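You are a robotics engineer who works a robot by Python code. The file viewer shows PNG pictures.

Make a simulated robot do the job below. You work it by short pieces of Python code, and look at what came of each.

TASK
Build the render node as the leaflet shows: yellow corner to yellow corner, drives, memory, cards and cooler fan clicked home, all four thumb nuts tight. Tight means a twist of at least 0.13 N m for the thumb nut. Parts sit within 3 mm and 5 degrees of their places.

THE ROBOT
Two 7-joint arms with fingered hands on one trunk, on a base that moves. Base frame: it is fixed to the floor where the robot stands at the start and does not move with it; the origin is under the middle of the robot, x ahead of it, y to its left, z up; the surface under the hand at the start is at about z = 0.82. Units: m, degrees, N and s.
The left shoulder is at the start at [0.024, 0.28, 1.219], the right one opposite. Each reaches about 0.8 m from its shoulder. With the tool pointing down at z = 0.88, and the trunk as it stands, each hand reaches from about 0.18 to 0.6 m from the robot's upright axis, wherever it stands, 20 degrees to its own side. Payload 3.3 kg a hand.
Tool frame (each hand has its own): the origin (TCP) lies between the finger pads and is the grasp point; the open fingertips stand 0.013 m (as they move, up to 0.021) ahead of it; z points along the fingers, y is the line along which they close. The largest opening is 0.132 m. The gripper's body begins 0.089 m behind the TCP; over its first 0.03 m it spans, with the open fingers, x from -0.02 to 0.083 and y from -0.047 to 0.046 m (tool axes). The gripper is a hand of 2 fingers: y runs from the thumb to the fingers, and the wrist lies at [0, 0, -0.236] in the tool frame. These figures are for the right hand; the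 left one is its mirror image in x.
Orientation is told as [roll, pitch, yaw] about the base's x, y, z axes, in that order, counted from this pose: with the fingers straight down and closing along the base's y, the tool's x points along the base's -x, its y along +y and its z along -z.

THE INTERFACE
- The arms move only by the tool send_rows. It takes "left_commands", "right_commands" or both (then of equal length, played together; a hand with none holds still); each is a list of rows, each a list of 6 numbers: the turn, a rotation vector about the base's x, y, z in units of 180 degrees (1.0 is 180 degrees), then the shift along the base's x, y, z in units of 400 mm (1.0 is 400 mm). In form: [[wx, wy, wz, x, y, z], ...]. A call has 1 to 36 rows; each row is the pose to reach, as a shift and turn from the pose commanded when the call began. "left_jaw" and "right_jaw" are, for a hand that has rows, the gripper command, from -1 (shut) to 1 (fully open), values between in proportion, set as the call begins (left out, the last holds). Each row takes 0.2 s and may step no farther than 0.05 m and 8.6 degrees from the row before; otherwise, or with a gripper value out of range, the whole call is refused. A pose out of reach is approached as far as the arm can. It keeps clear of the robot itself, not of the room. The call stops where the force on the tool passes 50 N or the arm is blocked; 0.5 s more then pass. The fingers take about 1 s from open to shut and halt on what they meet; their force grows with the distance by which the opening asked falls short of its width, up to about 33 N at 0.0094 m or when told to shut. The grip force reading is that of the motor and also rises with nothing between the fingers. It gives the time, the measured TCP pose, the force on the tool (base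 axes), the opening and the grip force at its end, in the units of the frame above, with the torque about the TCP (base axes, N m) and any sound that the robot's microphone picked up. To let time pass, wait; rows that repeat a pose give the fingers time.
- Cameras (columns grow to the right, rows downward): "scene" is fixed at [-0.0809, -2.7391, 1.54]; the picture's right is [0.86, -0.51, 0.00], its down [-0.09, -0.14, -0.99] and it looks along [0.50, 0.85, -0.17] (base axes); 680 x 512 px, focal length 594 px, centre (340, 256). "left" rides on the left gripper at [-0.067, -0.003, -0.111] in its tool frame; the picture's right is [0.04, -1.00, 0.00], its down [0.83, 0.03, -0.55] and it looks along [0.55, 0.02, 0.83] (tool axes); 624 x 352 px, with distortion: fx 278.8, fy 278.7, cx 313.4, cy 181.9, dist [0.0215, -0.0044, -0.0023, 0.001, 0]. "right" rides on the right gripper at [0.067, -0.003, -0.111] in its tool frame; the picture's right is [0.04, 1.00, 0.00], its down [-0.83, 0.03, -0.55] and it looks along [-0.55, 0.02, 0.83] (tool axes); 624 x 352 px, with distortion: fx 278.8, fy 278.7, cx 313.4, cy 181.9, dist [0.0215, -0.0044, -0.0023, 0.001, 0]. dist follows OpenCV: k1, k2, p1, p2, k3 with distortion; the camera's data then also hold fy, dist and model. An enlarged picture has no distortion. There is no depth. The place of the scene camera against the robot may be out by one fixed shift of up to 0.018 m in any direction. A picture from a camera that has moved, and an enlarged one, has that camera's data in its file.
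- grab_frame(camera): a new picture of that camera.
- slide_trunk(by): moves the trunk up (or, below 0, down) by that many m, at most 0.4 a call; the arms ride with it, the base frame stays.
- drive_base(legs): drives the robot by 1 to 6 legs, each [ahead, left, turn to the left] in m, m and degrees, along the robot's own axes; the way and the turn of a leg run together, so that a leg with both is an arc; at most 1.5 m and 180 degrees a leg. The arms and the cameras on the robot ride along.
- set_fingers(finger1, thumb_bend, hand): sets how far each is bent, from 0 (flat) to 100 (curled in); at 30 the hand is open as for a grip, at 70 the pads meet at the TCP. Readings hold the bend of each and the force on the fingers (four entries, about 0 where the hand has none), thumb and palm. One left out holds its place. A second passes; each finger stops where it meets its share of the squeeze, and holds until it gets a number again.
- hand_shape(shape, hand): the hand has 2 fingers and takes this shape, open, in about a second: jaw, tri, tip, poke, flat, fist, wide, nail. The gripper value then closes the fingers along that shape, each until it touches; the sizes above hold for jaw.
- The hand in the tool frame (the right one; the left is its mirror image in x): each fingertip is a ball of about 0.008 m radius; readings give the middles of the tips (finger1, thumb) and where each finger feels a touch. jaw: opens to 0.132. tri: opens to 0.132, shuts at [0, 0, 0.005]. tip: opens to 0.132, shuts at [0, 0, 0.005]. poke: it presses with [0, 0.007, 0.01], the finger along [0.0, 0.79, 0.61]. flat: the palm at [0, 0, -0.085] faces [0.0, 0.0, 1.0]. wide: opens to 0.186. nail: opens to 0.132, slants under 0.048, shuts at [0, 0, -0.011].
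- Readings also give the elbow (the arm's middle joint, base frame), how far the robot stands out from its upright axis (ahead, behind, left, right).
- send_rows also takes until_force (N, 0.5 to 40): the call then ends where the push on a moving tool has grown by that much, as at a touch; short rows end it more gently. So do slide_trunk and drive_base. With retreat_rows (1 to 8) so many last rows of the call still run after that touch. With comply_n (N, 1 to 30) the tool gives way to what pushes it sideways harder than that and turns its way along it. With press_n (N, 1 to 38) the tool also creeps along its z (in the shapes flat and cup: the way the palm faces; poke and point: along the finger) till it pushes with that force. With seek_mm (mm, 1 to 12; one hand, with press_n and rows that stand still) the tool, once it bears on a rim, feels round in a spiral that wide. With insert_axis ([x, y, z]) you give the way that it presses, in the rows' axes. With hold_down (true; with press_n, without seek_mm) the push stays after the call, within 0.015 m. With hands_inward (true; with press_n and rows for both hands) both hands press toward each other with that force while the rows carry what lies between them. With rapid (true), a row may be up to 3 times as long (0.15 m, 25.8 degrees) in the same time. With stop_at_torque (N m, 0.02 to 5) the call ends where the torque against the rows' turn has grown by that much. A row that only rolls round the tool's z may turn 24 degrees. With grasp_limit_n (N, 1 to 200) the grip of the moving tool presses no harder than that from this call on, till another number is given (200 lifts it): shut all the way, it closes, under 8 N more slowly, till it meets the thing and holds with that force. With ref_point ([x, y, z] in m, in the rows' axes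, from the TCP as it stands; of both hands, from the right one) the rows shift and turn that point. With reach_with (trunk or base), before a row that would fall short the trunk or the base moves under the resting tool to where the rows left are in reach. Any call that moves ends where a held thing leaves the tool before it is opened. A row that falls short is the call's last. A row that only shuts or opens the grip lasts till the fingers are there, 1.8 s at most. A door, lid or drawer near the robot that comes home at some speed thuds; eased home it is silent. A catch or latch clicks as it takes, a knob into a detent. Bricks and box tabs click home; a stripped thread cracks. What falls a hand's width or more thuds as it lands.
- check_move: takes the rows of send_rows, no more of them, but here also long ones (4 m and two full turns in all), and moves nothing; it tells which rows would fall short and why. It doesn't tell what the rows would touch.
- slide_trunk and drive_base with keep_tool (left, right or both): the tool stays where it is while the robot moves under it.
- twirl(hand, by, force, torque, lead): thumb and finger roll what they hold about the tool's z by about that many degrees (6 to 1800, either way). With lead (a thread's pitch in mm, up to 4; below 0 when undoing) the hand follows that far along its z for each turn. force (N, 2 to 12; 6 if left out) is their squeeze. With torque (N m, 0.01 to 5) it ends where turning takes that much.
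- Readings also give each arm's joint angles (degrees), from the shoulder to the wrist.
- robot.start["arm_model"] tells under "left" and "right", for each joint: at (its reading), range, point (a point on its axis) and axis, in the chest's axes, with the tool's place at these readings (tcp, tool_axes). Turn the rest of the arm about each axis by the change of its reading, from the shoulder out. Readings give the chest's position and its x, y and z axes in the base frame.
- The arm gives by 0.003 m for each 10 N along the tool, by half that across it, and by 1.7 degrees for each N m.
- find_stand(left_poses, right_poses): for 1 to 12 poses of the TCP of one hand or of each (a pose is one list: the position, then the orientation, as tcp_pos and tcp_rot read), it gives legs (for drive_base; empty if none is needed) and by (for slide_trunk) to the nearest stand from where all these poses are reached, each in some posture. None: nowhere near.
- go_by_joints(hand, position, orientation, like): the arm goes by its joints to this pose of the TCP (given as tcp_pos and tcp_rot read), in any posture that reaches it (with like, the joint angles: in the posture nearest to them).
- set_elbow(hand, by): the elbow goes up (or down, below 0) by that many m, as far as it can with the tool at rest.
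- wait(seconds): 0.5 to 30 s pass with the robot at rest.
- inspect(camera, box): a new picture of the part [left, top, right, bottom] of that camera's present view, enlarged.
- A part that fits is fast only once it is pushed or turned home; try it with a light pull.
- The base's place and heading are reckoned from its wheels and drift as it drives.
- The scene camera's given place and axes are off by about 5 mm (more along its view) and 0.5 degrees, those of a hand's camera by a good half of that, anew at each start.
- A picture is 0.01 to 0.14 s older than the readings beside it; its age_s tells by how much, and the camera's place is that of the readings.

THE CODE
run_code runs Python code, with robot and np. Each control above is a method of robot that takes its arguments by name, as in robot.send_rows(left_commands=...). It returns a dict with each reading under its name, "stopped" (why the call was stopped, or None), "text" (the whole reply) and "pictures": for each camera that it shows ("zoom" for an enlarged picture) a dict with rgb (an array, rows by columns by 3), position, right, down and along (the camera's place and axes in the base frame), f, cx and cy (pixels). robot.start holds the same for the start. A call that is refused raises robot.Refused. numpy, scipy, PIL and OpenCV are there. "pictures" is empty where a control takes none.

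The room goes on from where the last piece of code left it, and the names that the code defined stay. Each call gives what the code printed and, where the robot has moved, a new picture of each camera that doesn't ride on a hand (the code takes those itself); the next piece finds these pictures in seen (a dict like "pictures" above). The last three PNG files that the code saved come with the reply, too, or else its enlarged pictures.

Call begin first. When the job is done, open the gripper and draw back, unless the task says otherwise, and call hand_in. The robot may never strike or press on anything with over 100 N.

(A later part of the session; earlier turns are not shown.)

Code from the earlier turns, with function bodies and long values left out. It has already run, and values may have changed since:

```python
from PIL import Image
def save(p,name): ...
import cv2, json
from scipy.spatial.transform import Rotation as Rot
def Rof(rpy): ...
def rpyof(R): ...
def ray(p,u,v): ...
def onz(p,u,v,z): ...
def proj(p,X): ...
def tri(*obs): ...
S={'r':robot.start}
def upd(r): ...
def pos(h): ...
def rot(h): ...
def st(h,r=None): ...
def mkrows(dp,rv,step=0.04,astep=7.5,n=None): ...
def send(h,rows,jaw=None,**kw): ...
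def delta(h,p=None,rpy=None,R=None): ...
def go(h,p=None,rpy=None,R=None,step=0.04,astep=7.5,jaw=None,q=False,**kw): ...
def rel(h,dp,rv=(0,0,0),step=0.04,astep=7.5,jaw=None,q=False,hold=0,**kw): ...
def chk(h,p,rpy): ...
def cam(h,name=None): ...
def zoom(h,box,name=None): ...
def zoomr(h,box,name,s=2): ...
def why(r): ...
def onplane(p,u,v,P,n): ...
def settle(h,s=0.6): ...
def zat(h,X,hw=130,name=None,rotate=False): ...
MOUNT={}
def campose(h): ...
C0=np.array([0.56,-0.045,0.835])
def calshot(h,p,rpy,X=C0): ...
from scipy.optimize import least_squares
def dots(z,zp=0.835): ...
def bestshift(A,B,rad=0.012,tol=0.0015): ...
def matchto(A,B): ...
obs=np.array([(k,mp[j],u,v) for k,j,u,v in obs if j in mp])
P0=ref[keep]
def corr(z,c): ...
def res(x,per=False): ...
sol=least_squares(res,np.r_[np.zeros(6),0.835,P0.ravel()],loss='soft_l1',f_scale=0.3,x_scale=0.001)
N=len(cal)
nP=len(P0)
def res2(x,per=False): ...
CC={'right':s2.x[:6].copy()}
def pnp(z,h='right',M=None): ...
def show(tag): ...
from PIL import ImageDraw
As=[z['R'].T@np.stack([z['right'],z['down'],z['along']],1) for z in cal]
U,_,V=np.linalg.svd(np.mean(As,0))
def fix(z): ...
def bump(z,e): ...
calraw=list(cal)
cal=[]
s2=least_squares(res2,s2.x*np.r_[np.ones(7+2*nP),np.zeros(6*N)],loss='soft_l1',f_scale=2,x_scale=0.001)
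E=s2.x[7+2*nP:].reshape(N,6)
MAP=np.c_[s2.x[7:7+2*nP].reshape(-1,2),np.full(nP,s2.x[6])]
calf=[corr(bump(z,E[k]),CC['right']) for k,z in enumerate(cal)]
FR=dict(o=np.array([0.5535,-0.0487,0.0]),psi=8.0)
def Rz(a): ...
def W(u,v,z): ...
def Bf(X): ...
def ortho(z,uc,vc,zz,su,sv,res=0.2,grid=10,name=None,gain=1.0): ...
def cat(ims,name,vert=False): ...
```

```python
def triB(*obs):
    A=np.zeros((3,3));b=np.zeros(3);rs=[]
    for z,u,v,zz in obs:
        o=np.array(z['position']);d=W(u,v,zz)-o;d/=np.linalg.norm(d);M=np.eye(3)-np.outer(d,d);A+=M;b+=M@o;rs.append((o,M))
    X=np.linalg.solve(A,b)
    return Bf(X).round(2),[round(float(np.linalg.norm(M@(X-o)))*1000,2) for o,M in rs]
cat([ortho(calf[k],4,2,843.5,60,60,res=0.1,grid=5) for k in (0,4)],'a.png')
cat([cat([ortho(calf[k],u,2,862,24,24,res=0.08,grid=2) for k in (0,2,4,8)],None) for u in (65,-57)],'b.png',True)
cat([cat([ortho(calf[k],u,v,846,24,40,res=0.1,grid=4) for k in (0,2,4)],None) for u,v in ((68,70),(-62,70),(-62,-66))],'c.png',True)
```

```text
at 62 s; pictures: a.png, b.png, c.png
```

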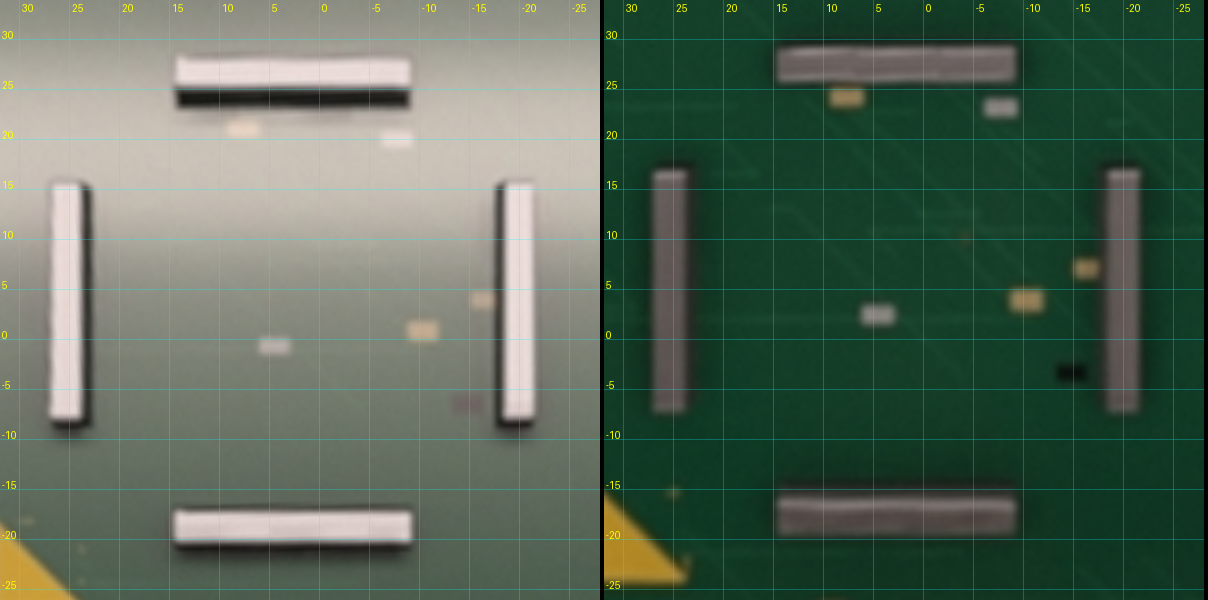

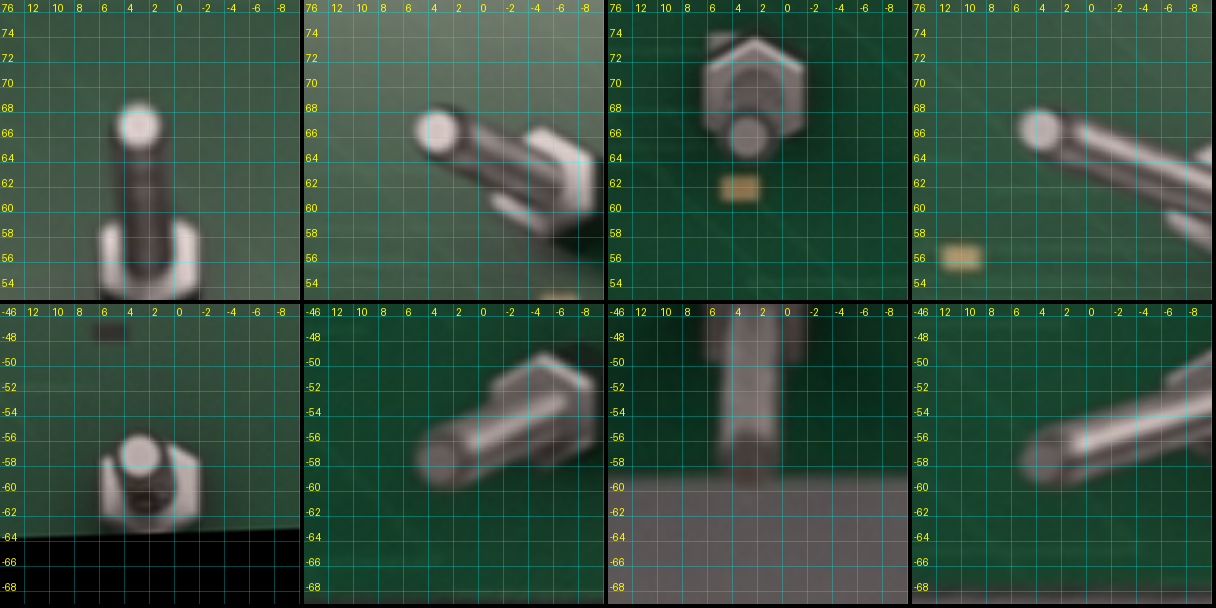

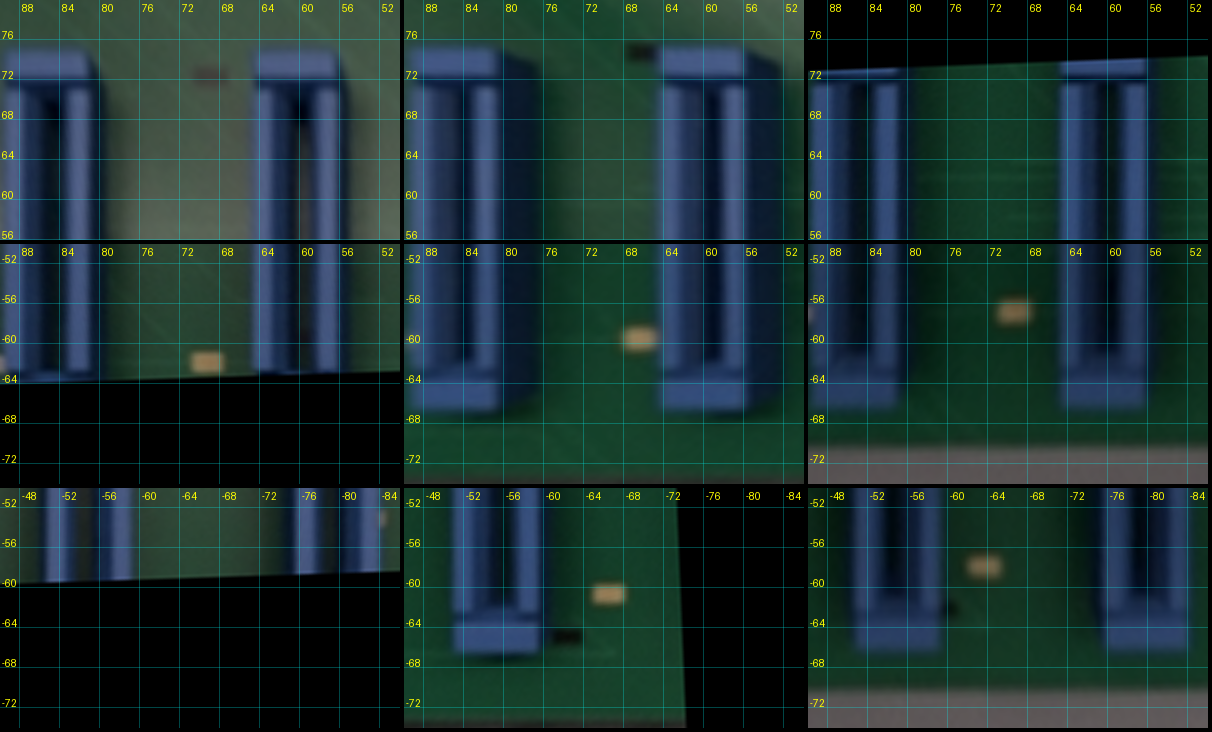

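```python
FR['o']=W(4.4,2.7,0); print(FR)
MAPB=np.array([Bf(x) for x in MAP]); ZB=MAPB[0,2]
def pnp(q):
    M=np.array([W(*m) for m in MAPB]); d,_=dots(q,M[0,2])
    if len(d)<6: return None
    ok,j,A2,s=matchto(d[:,2:],M[:,:2]); X=M[j[ok]]; uv=d[ok,:2]
    if ok.sum()<6: return None
    def f(e): return np.r_[((proj(bump(q,e),X)-uv)/0.25).ravel(),e[3:]/np.radians(0.06),e[2]/0.0005]
    s=least_squares(f,np.zeros(6),loss='soft_l1',f_scale=1.5,x_scale=0.001)
    o=bump(q,s.x); o['e']=s.x; o['n']=int(ok.sum()); o['rms']=float(np.std(s.fun[:-4])*0.25); o['dots']=d; return o
def look(h,B,hw=130,ref=None,name=None,rotate=False):
    """zoom at board-frame point B; ref: picture of this same rest pose whose pose is taken over"""
    z=fix(zat(h,W(*B),hw,name,rotate))
    if ref is not None:
        for k in ('position','right','down','along','tcp','R'): z[k]=ref[k]
    return z
def loc(h,B=(0,0,840),hw=130,q=False):
    z=look(h,B,hw); o=pnp(z)
    if o is None: print('no pnp'); return z
    if not q: print('pnp n',o['n'],'rms %.2f'%o['rms'],'e',(o['e'][:3]*1000).round(2),np.degrees(o['e'][3:]).round(2),'tcpB',Bf(o['tcp']).round(2),'rpy',rpyB(o['R']).round(2))
    return o
def grow(o):
    global MAPB
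    d,_=dots(o,ZB/1000); n=0
    for x in d:
        b=Bf([x[2],x[3],ZB/1000])
        if np.min(np.linalg.norm(MAPB-b,axis=1))>2.5 and -76<b[0]<92 and -108<b[1]<300: MAPB=np.vstack([MAPB,b]); n+=1
    return n
def RB(yaw=0,pitch=0,roll=0): return Rof([roll,pitch,yaw+FR['psi']])
def rpyB(R): return rpyof(Rz(FR['psi']).T@R)
def gB(h,B,yaw=None,pitch=0,roll=0,q=False,**kw):
    r=go(h,W(*B),R=None if yaw is None else RB(yaw,pitch,roll),q=True,**kw)
    if not q: sB(h,r)
    return r
def sB(h,r=None):
    r=r or S['r']; F=Rz(FR['psi']).T@np.array(r[h+'_contact_force']); M=Rz(FR['psi']).T@np.array(r[h+'_moment'])
    ex=[l for l in r['text'].split('\n') if not any(l.startswith(k) for k in ('t:','left_','right_','trunk travel','robot x','stands out','chest','left joints allow','right joints allow'))]
    print(h,'t',r['t'],'B',Bf(pos(h)).round(1),'rpy',rpyB(rot(h)).round(1),'F',F.round(1),'M',M.round(2),'gap',r[h+'_finger_gap'],'grip',r[h+'_grasp_force'],'| stop:',r.get('stopped'),ex if ex else '')
gB('right',(10,0,1000),0)
gB('right',(85,-10,985),0,20); settle('right')
o1=loc('right',(40,0,840)); print(grow(o1))
b1=look('right',(125,10,860),150,o1,'a.png',True)
```

```text
{'o': array([ 0.5575, -0.0454,  0.    ]), 'psi': 8.0}
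right t 63.3 B [ 10.7  -0.3 999.5] rpy [-0.1  0.1 -0.2] F [ 0.2 -0.4  0.1] M [0.   0.   0.02] gap 0.1317 grip 0.0 | stop: None 
right t 64.3 B [ 86.   -9.1 986.5] rpy [ 0.1 20.5  0.1] F [-0.4  0.3  0.1] M [ 0.01  0.01 -0.05] gap 0.1317 grip 0.0 | stop: None 
pnp n 34 rms 0.12 e [-0.26  0.25 -0.41] [0.02 0.03 0.05] tcpB [ 85.57  -9.23 986.25] rpy [ 0.02 20.22 -0.01]
0
at 65 s; pictures: scene, a.png
```

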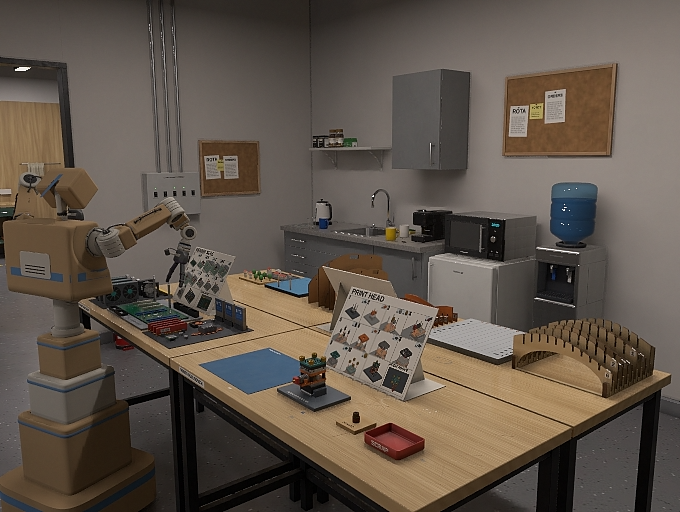

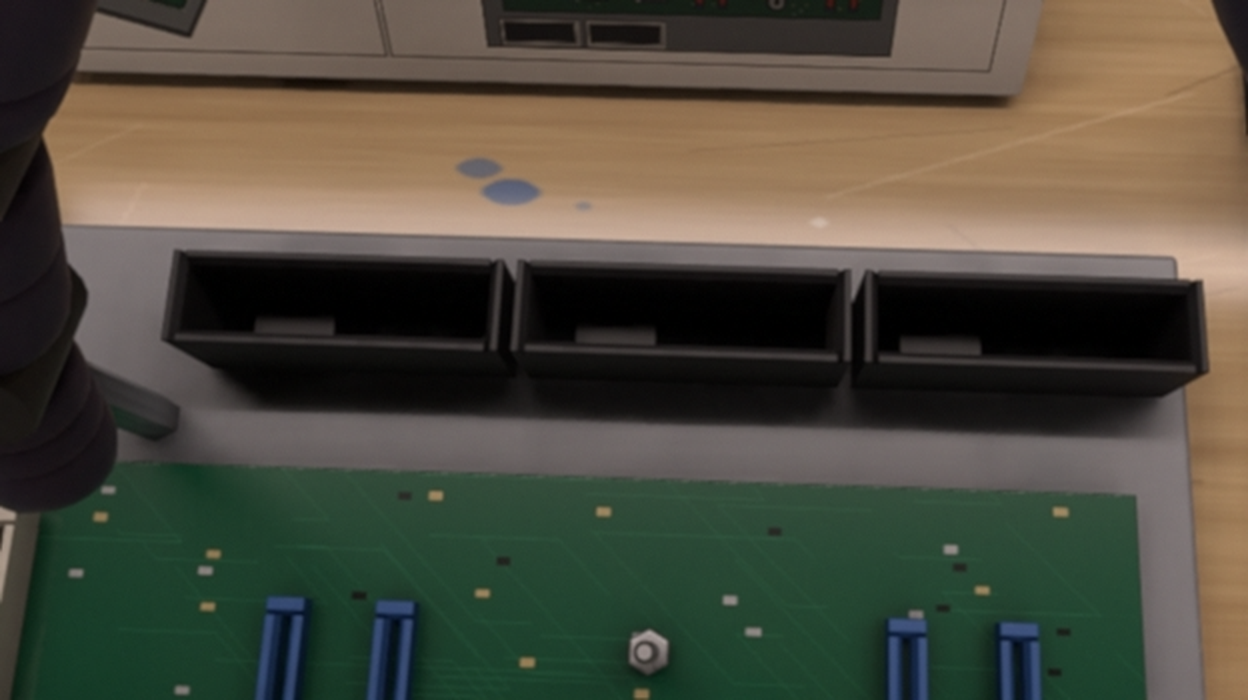

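```python
gB('right',(110,-50,990),90,0); settle('right')
o2=loc('right',(50,0,840))
b2=look('right',(125,10,860),130,o2)
cat([ortho(b,125,5,865,50,260,res=0.2,gain=1.8) for b in (b1,b2)],'a.png',True)
```

```text
right t 67.9 B [107.9 -49.7 989.3] rpy [-0.1 -0.1 90.5] F [-1.   1.   0.8] M [-0.01 -0.01 -0.02] gap 0.1317 grip 0.1 | stop: None 
pnp n 28 rms 0.14 e [ 0.81  0.77 -1.05] [-0.   -0.08 -0.08] tcpB [108.81 -49.56 989.83] rpy [-0.1  -0.1  90.31]
at 68 s; pictures: scene, a.png
```

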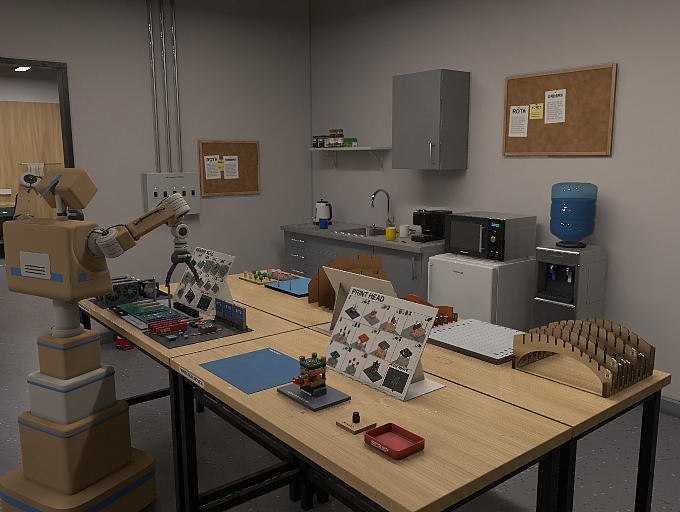

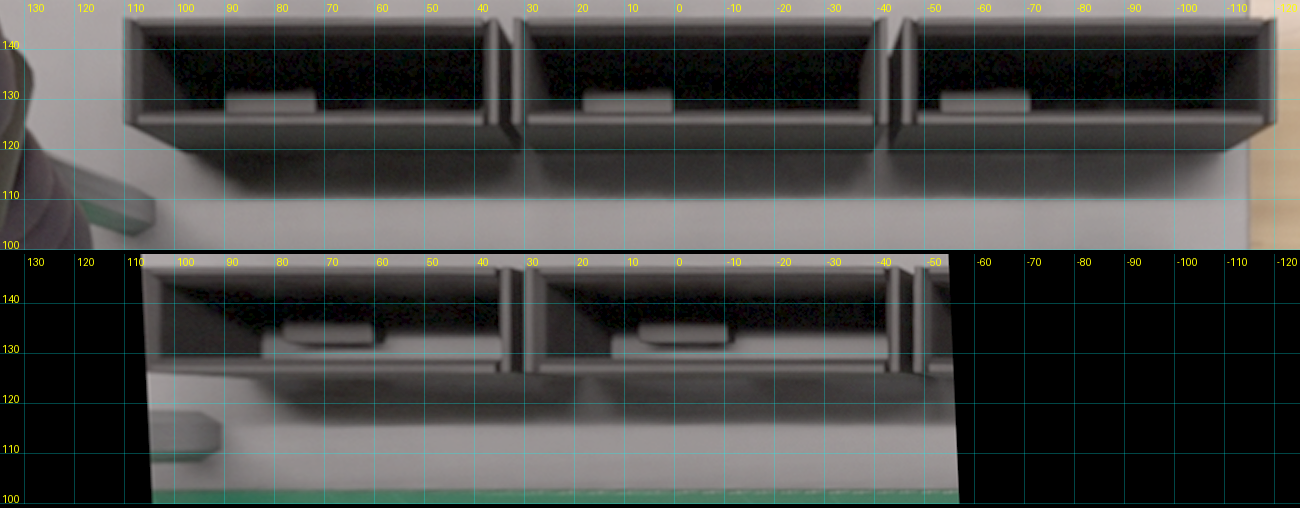

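```python
print(triB((b1,125,32.3,865),(b2,126.2,30.0,865)),triB((b1,146.2,32.1,865),(b2,147.2,29.9,865)),triB((b1,125,-45.6,865),(b2,126.2,-48,865)),triB((b1,125,-42.6,865),(b2,126.2,-44.8,865)))
cat([ortho(b,137,-5,860,36,130,res=0.1,gain=1.8,grid=5) for b in (b1,b2)],'a.png',True)
```

```text
(array([126.45,  33.35, 859.47]), [0.07, 0.07]) (array([147.94,  33.05, 859.85]), [0.01, 0.01]) (array([126.5 , -46.36, 859.11]), [0.03, 0.03]) (array([126.44, -43.22, 859.52]), [0.07, 0.07])
at 68 s; pictures: a.png
```

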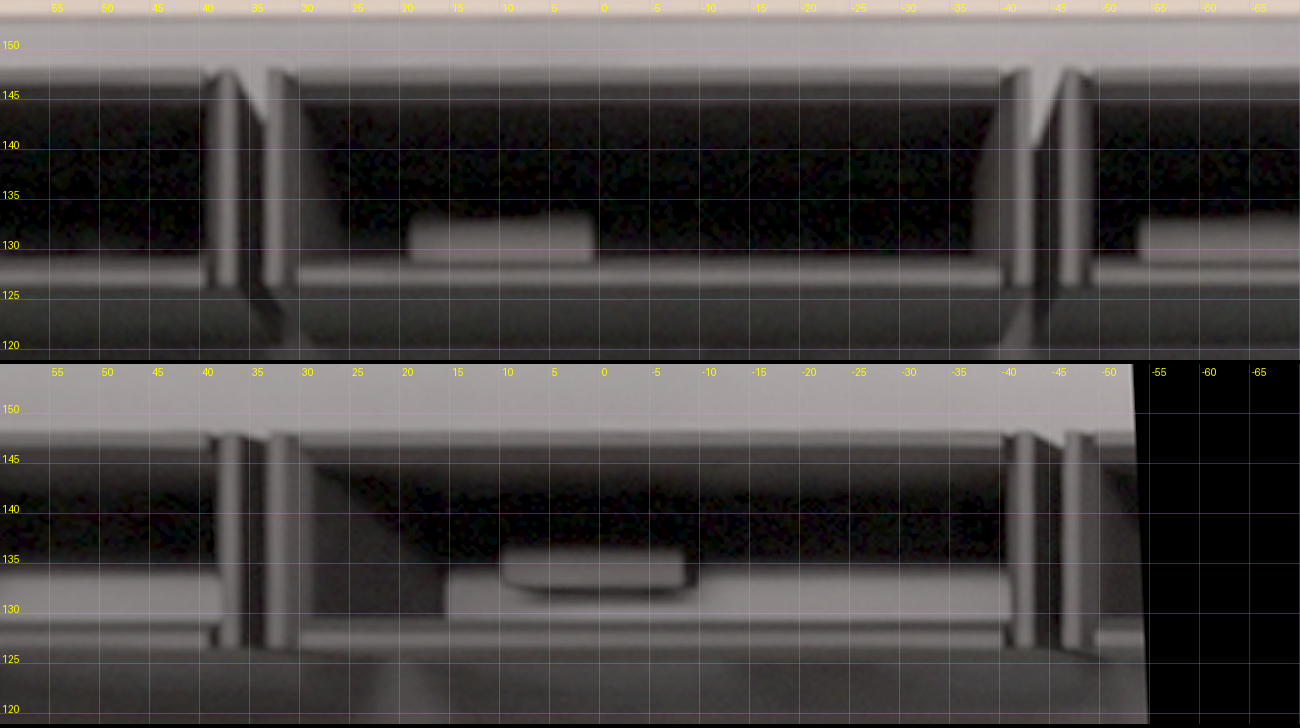

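```python
gB('right',(150,-290,1000),0,0); settle('right')
d1=look('right',(205,-292,900),150,None,'b.png',True)
gB('right',(200,-340,1020),90,0); settle('right')
d2=look('right',(205,-292,900),170,None,'c.png',False)
cat([ortho(b,205,-292,925,60,280,res=0.2,gain=1.5) for b in (d1,d2)],'a.png',True)
```

```text
right t 71.6 B [ 152.3 -289.3  997.9] rpy [ 0.1 -0.2 -0.4] F [ 0.1 -0.8  0.4] M [ 0.01 -0.03 -0.01] gap 0.1317 grip 0.0 | stop: None 
right t 75.8 B [ 195.8 -339.4 1019.6] rpy [-0.3 -0.  90.4] F [ 1.  -0.3 -0.5] M [-0.01 -0.01 -0.03] gap 0.1317 grip 0.1 | stop: None
at 76 s; pictures: scene, b.png, c.png, a.png
```

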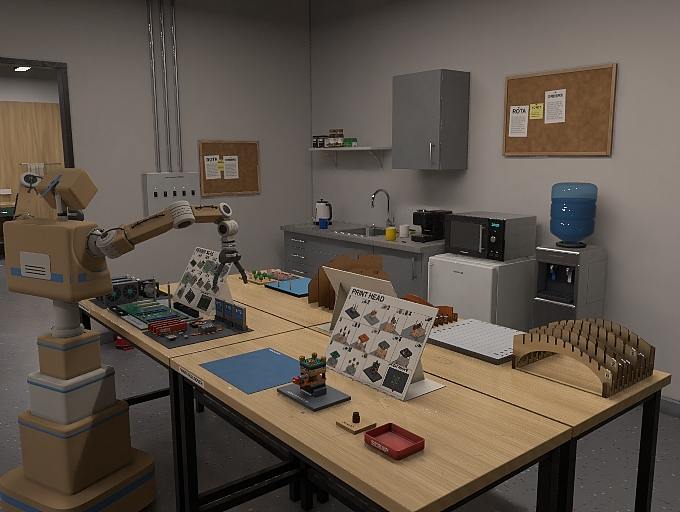

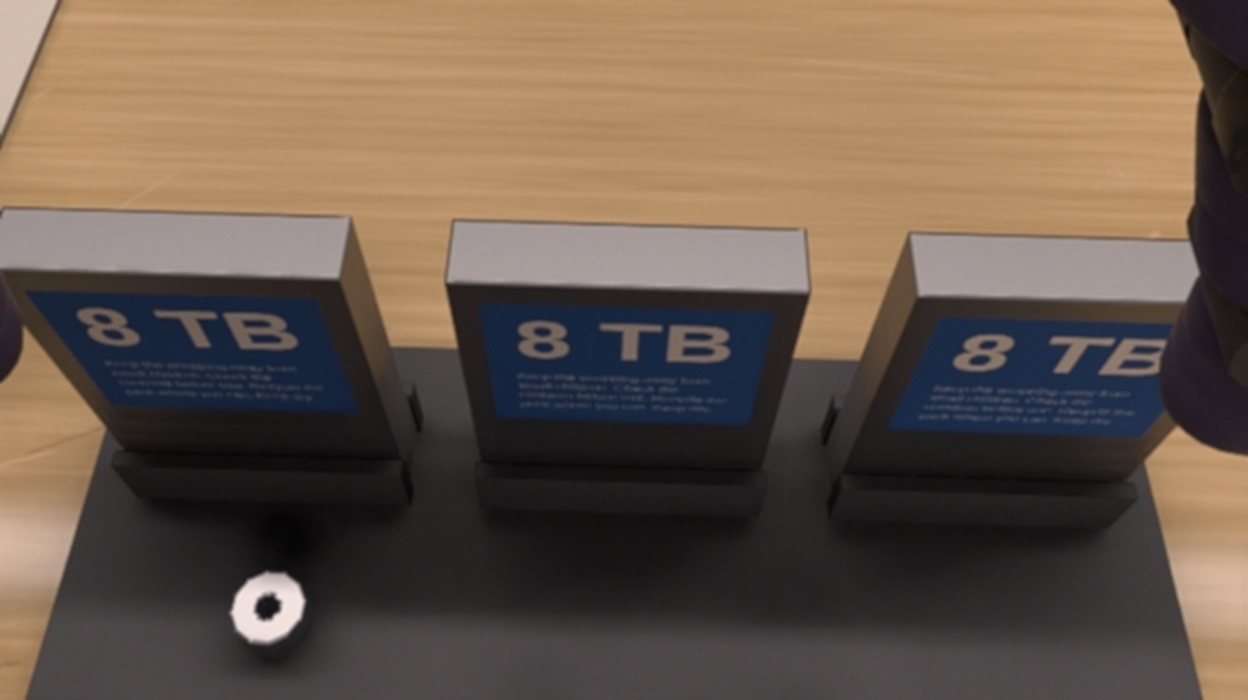

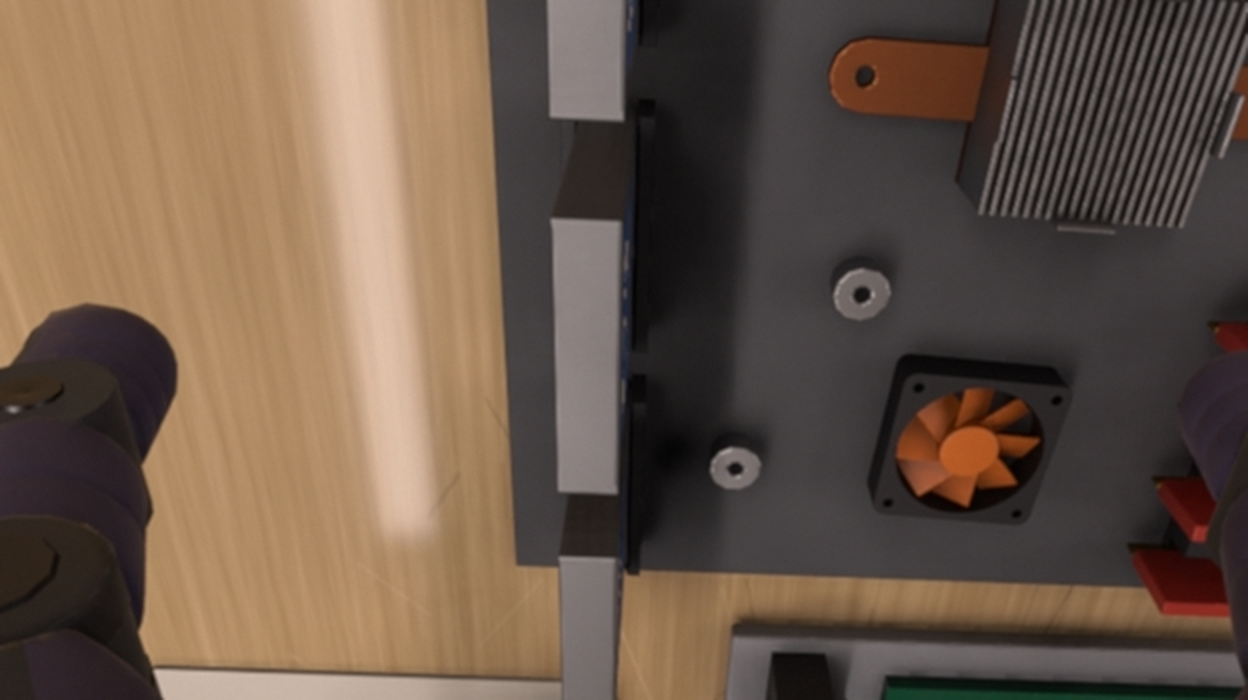

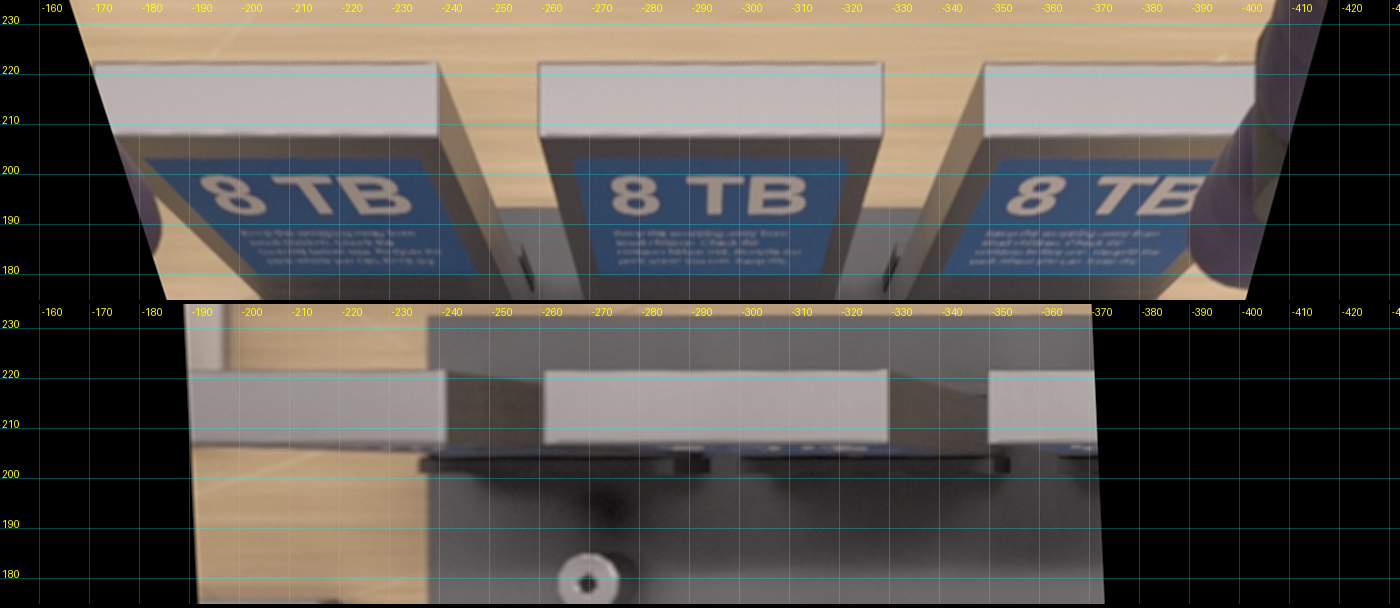

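```python
print(triB((d1,222.3,-259.7,925),(d2,221.7,-260.8,925)),triB((d1,207.6,-329,925),(d2,207,-330,925)),triB((d1,207.6,-239.8,925),(d2,207,-241.4,925)),triB((d1,222.2,-348.8,925),(d2,221.7,-349.9,925)))
def chkB(h,B,yaw,pitch=0,roll=0):
    dp,rv=delta(h,W(*B),R=RB(yaw,pitch,roll))
    r=robot.check_move(**{h+'_commands':[[float(x) for x in r] for r in mkrows(dp,rv,0.1,20)]}); print(B,yaw,r['text'])
for B in [(214,-384,905),(214,-205,905),(214,-384,970),(137,75,915),(137,75,970),(137,-85,915)]: chkB('right',B,90)
print(S['r']['right_joint angles'])
```

```text
(array([ 222.06, -260.03,  924.66]), [0.53, 0.53]) (array([ 207.37, -329.43,  924.64]), [0.55, 0.55]) (array([ 207.4 , -240.17,  924.36]), [0.68, 0.68]) (array([ 222.14, -349.32,  924.44]), [0.55, 0.55])
(214, -384, 905) 90 every row is in reach
right fingertips at the last pose, as now bent (base frame): [[0.75, -0.406, 0.9], [0.897, -0.386, 0.9]]
(214, -205, 905) 90 every row is in reach
right fingertips at the last pose, as now bent (base frame): [[0.725, -0.229, 0.9], [0.872, -0.209, 0.9]]
(214, -384, 970) 90 every row is in reach
right fingertips at the last pose, as now bent (base frame): [[0.75, -0.406, 0.965], [0.897, -0.386, 0.965]]
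(137, 75, 915) 90 every row is in reach
right fingertips at the last pose, as now bent (base frame): [[0.61, 0.038, 0.91], [0.756, 0.058, 0.91]]
(137, 75, 970) 90 every row is in reach
right fingertips at the last pose, as now bent (base frame): [[0.61, 0.038, 0.965], [0.756, 0.058, 0.965]]
(137, -85, 915) 90 every row is in reach
right fingertips at the last pose, as now bent (base frame): [[0.632, -0.121, 0.91], [0.779, -0.101, 0.91]]
[133.6, 52.3, -147.5, 64.5, -81.2, 31.0, -66.3]
at 76 s; pictures: scene
```

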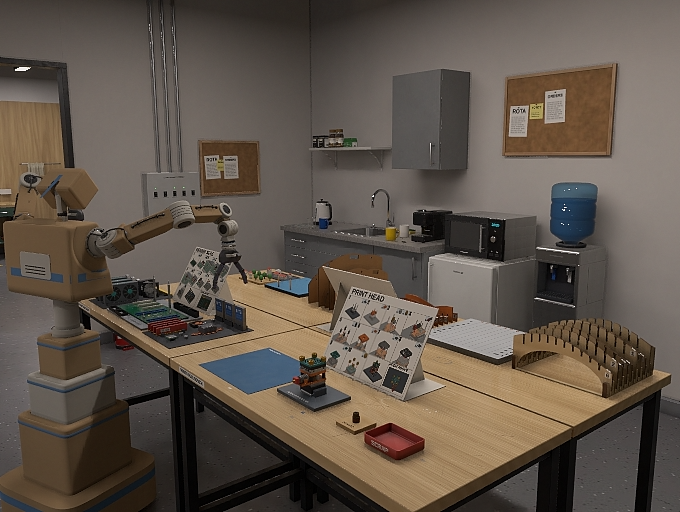

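```python
def J(g): return float(np.clip(2*g/132-1,-1,1))
gB('right',(214.7,-205.2,960),90,0,jaw=J(45)); settle('right'); sB('right'); print(S['r']['right_fingertips'],S['r']['right_bend'])
p=cam('right','a.png')
def scz(B,hw=40,name='s.png'):
    c=proj(seen['scene'],W(*B))[0]; return zoom('scene',[c[0]-hw*1.33,c[1]-hw,c[0]+hw*1.33,c[1]+hw],name)
scz((214,-205,980),42,'b.png')
```

```text
right t 78.4 B [ 215.5 -204.   962.8] rpy [-0.1  0.1 89.8] F [ 0.1 -0.1  0.3] M [-0.   -0.02 -0.01] gap 0.0449 grip 0.0 | stop: None 
right t 79.0 B [ 215.6 -204.   962.8] rpy [-0.1  0.2 89.8] F [ 0.   0.1 -0.2] M [-0.01 -0.02 -0.02] gap 0.0455 grip 0.1 | stop: None 
[[0.0002, 0.0299, 0.0056], [0.0005, -0.0304, 0.0039]] [56.0, 56.0]
at 79 s; pictures: scene, a.png, b.png
```

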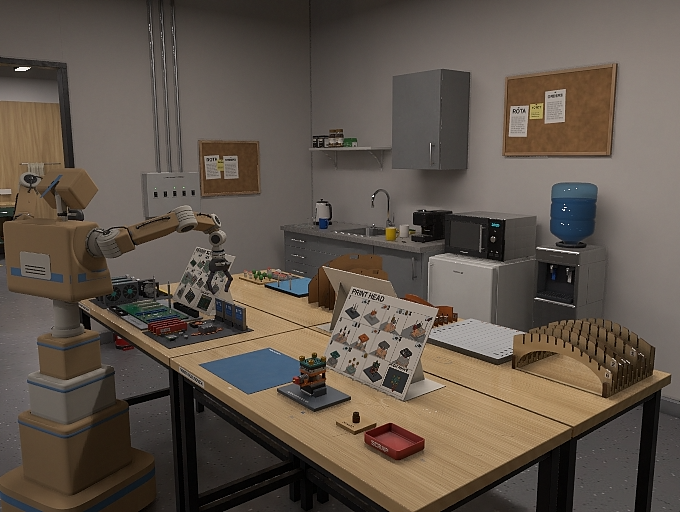

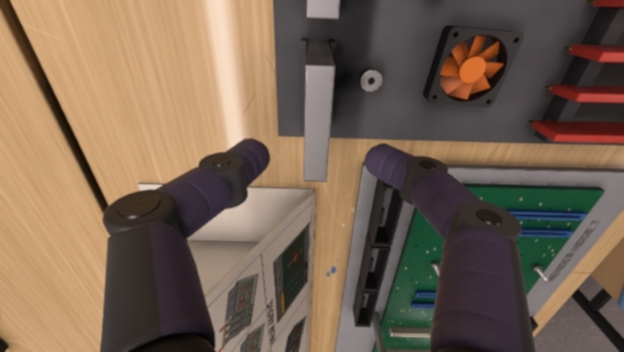

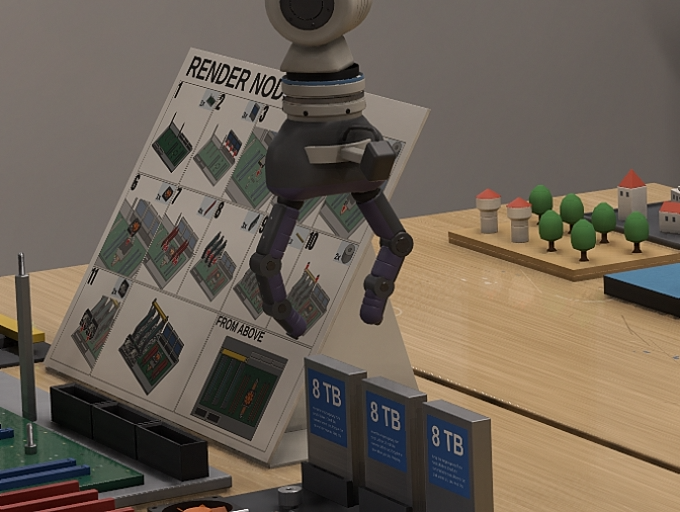

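```python
def rB(h,d,rv=(0,0,0),step=0.04,q=False,**kw):
    r=rel(h,Rz(FR['psi'])@np.array(d,float)/1000,Rz(FR['psi'])@np.array(rv,float),step=step,q=True,**kw)
    if not q: sB(h,r)
    return r
def jaw(h,g,n=3,q=False,**kw):
    r=send(h,[[0]*6]*n,J(g) if g>0 else -1,**kw)
    if not q: sB(h,r)
    return r
def fing(h):
    r=S['r']; print({k:r[k] for k in r if k.startswith(h) and any(s in k for s in ('finger','bend','touch'))})
gB('right',(214.7,-205.2,914),90,step=0.015,until_force=6)
z=look('right',(214.7,-205,924),100); print(Bf(z['tcp']))
ortho(z,214.7,-205.2,924.3,60,100,res=0.1,grid=5,name='a.png')
```

```text
right t 81.5 B [ 213.7 -207.7  910.4] rpy [ 0.6 -0.2 89.9] F [-0.3  0.1  0.1] M [-0.03 -0.01  0.03] gap 0.0455 grip 0.0 | stop: None 
[ 215.1689 -207.1876  911.1924]
at 82 s; pictures: scene, a.png
```

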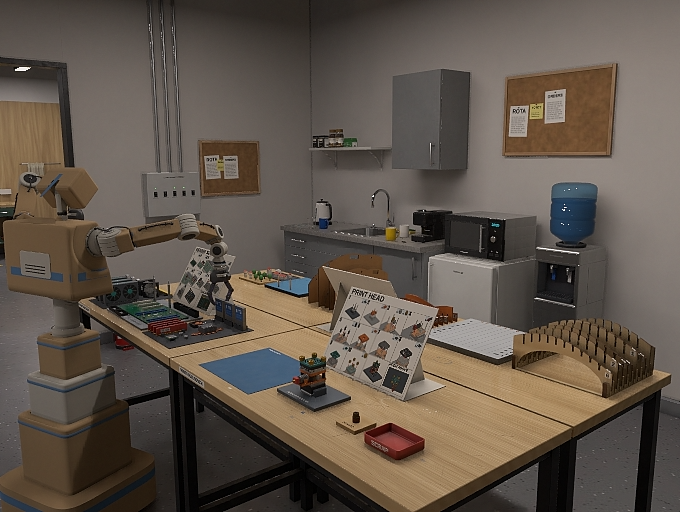

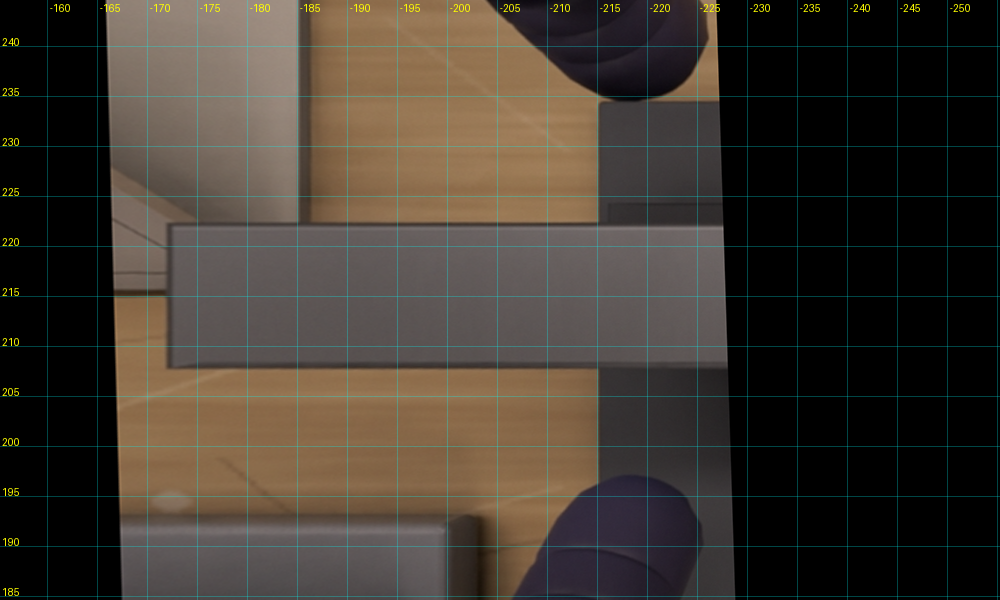

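```python
rB('right',(0,1.2,1.5))
jaw('right',0,4); fing('right')
rB('right',(0,0,12),step=0.004); 
rB('right',(0,0,52),step=0.012); settle('right'); sB('right'); fing('right')
p=cam('right','a.png'); scz((214,-205,950),36,'b.png')
```

```text
right t 82.0 B [ 215.4 -206.3  913.7] rpy [ 0.6 -0.2 89.9] F [-0.5  0.2 -0.4] M [0.   0.02 0.01] gap 0.0455 grip 0.1 | stop: None 
right t 84.4 B [ 214.6 -204.9  912.9] rpy [ 0.7 -0.2 89.9] F [-0.6  0.5 -0.2] M [0.05 0.04 0.01] gap 0.0113 grip 33.5 | stop: None 
{'right_finger_gap': 0.0113, 'right_bend': [68.0, 66.0], 'right_finger forces': [30.3, 0.1, 0.0, 0.0, 30.0, 0.0], 'right_fingertips': [[0.0005, 0.0109, 0.0054], [0.0002, -0.0129, 0.0026]], 'right_touch': [[0.0008, 0.0071, 0.0051], [-0.0005, -0.008, 0.0041]]}
right t 85.4 B [ 214.7 -205.2  925.6] rpy [ 0.7 -0.2 89.9] F [-0.4  0.1 -1. ] M [-0.    0.05 -0.01] gap 0.0113 grip 32.7 | stop: None 
right t 86.9 B [ 215.9 -206.   976.2] rpy [ 0.6 -0.2 89.9] F [ 0.5 -0.2 -1.5] M [-0.04  0.01 -0.02] gap 0.0113 grip 32.9 | stop: None 
right t 87.5 B [ 215.9 -206.   976.2] rpy [ 0.6 -0.2 89.9] F [ 0.9 -0.1 -1.7] M [ 0.01 -0.01 -0.03] gap 0.0113 grip 32.7 | stop: None 
{'right_finger_gap': 0.0113, 'right_bend': [68.0, 66.0], 'right_finger forces': [30.7, 0.0, 0.0, 0.0, 30.7, 0.0], 'right_fingertips': [[0.0005, 0.0109, 0.0054], [0.0002, -0.0129, 0.0026]], 'right_touch': [[0.0006, 0.0073, 0.0049], [0.0002, -0.0072, 0.0043]]}
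at 87 s; pictures: scene, a.png, b.png
```

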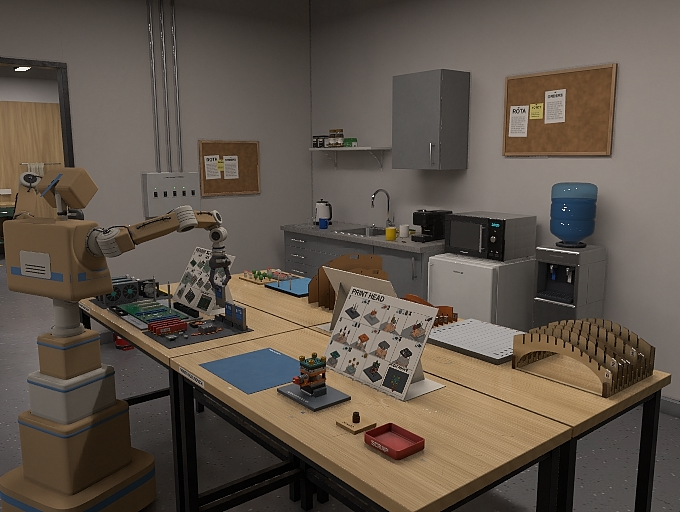

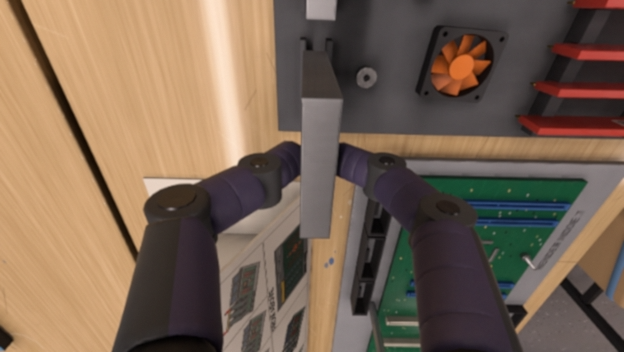

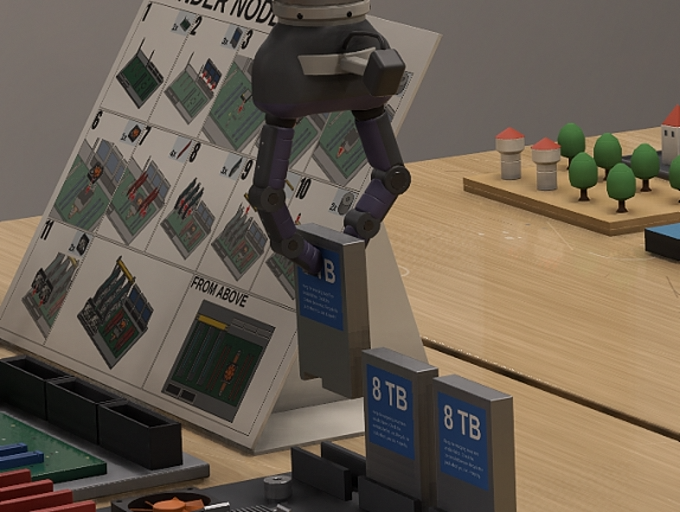

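```python
gB('right',(137.2,-180,976),90,step=0.025); gB('right',(137.2,75,972),90,step=0.03); settle('right')
o=loc('right',(50,110,840),110)
z=look('right',(137,62,930),175,o,'a.png')
```

```text
right t 88.7 B [ 134.  -179.1  975.3] rpy [-0.5 -0.2 90. ] F [-0.2  0.1 -2.7] M [-0.01  0.04 -0.02] gap 0.0113 grip 32.7 | stop: None 
right t 91.6 B [141.3  74.8 973.1] rpy [-0.1  0.4 89.9] F [ 0.3  1.4 -1. ] M [-0.    0.05  0.02] gap 0.0113 grip 33.3 | stop: None 
pnp n 12 rms 0.07 e [-0.84  1.01  0.01] [ 0.01 -0.   -0.02] tcpB [140.37  76.19 973.54] rpy [-0.11  0.38 89.88]
at 92 s; pictures: scene, a.png
```

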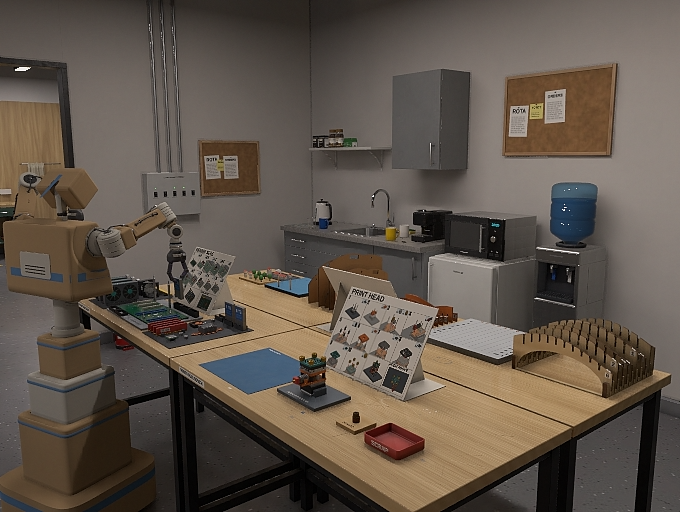

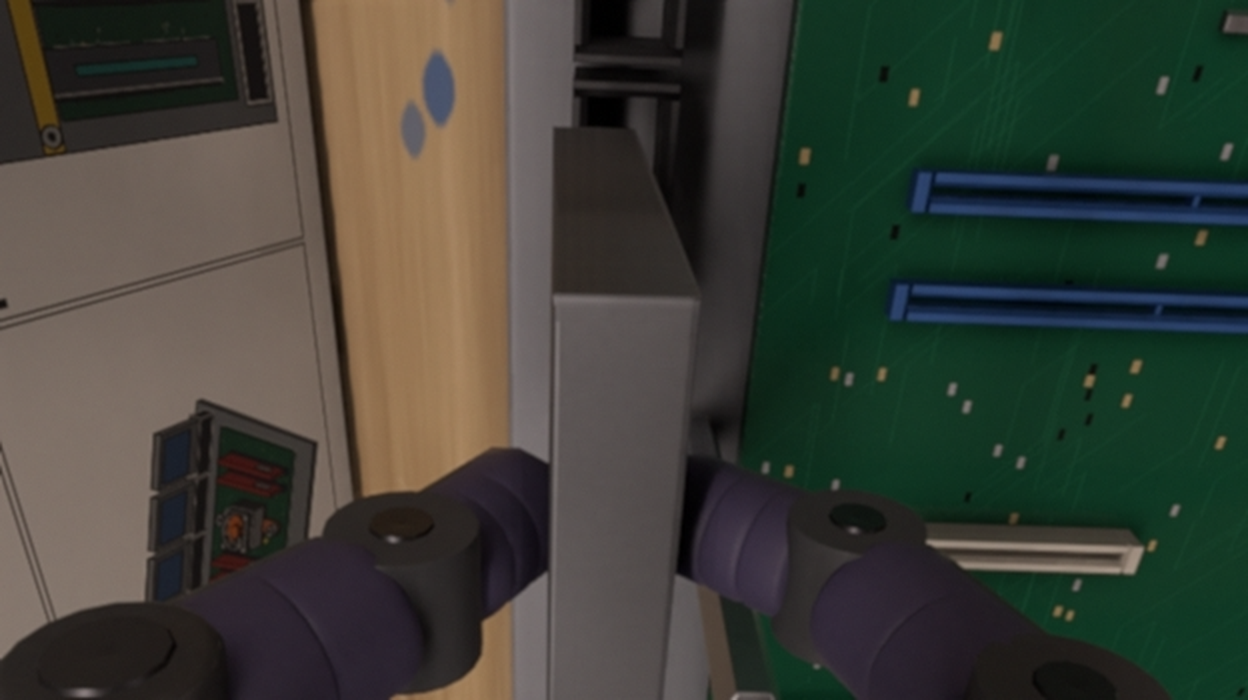

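```python
def WB(P): return FR['o']+(np.atleast_2d(np.array(P,float))/1000)@Rz(FR['psi']).T
def xf(pose,P): return np.array(pose[:3])+np.atleast_2d(np.array(P,float))@Rot.from_rotvec(np.radians(pose[3:6])).as_matrix().T
def overlay(z,segs,name=None,s=2,gain=1.0,col=(0,255,0,200),crop=None):
    a=np.asarray(z['rgb']).astype(np.uint8)
    if gain!=1: a=(255*(a/255.)**(1/gain)).astype(np.uint8)
    im=Image.fromarray(a); im=im.resize((im.width*s,im.height*s),Image.LANCZOS); d=ImageDraw.Draw(im,'RGBA')
    for sg in segs:
        q=(proj(z,WB(sg))+.5)*s-.5; d.line([tuple(x) for x in q],fill=col,width=1)
    if crop: im=im.crop(crop)
    if name: im.save(name)
    return im
def boxe(u0,u1,v0,v1,z0,z1):
    e={}
    for n,z in (('b',z0),('t',z1)):
        e[n+'n']=[(u0,v0,z),(u0,v1,z)]; e[n+'f']=[(u1,v0,z),(u1,v1,z)]; e[n+'r']=[(u0,v0,z),(u1,v0,z)]; e[n+'l']=[(u0,v1,z),(u1,v1,z)]
    for n,u in (('n',u0),('f',u1)):
        for m,v in (('r',v0),('l',v1)): e['v'+n+m]=[(u,v,z0),(u,v,z1)]
    return e
def rect(u0,u1,v0,v1,z): return [(u0,v0,z),(u1,v0,z),(u1,v1,z),(u0,v1,z),(u0,v0,z)]
def circ(u,v,z,r,n=24): return [(u+r*np.cos(a),v+r*np.sin(a),z) for a in np.linspace(0,2*np.pi,n+1)]
def fitm(views,model,x0,sig,wins=(14,8,4,3),ns=24,q=False):
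    """views: list of (pic,[edge names]); model(x)->dict name->(p0,p1) in board mm"""
    x=np.array(x0,float); x0=x.copy(); sig=np.array(sig,float); ims=[]
    for z,_ in views:
        a=np.asarray(z['rgb']).astype(np.float32); ims.append(cv2.GaussianBlur(np.sqrt(a+4)*16,(0,0),0.8))
    for w in wins:
        m=model(x); C=[]
        for k,(z,names) in enumerate(views):
            H,Wd=ims[k].shape[:2]
            for n in names:
                p0,p1=np.array(m[n],float); t=np.linspace(.06,.94,ns); P=p0+t[:,None]*(p1-p0); uv=proj(z,WB(P))
                d=uv[-1]-uv[0]; d/=np.linalg.norm(d); nn=np.array([-d[1],d[0]]); s=np.arange(-w-1,w+1.01,0.25)
                ok=(uv[:,0]>3)&(uv[:,0]<Wd-4)&(uv[:,1]>3)&(uv[:,1]<H-4)
                if ok.sum()<2: continue
                G=uv[:,None,:]+s[None,:,None]*nn
                pr=cv2.remap(ims[k],G[...,0].astype(np.float32),G[...,1].astype(np.float32),cv2.INTER_CUBIC,borderMode=cv2.BORDER_REPLICATE)
                g=np.linalg.norm(pr[:,8:]-pr[:,:-8],axis=2); ss=s[4:-4]; g2=g*np.exp(-0.5*(ss/w)**2); j=g2.argmax(1); gm=g[np.arange(ns),j]
                ok&=gm>5
                if ok.sum(): C.append((k,n,t[ok],uv[ok]+ss[j][ok,None]*nn,nn))
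        def f(x):
            m=model(x); out=[]
            for k,n,t,e,nn in C:
                p0,p1=np.array(m[n],float); out.append((proj(views[k][0],WB(p0+t[:,None]*(p1-p0)))-e)@nn/0.7)
            return np.r_[np.concatenate(out),(x-x0)/sig]
        s=least_squares(f,x,loss='cauchy',f_scale=1.5); x=s.x
    if not q:
        r=s.fun*0.7; i=0; o=[]
        for k,n,t,e,nn in C: o.append('%s:%d/%.1f'%(n,len(t),np.median(r[i:i+len(t)]))); i+=len(t)
        print('fit',x.round(2),' '.join(o))
    return x
def drive(x):
    return {k:xf(x,v) for k,v in boxe(-x[6]/2,x[6]/2,-35,35,0,100).items()}
z=look('right',(137,72,950),215,o)
xd=fitm([(z,['br','vnr','vfr','tr','tn','tf','tl'])],drive,[140.5,75.5,884,0,0,0,15],[3,3,3,2,2,2,0.2])
overlay(z,drive(xd).values(),'a.png',gain=1.4)
```

```text
fit [143.76  76.42 883.81  -0.51  -2.    -0.18  15.19] br:23/-0.0 vnr:24/0.1 vfr:24/0.0 tr:24/0.0 tn:24/0.0 tf:24/-0.2 tl:24/-0.0
at 92 s; pictures: a.png
```

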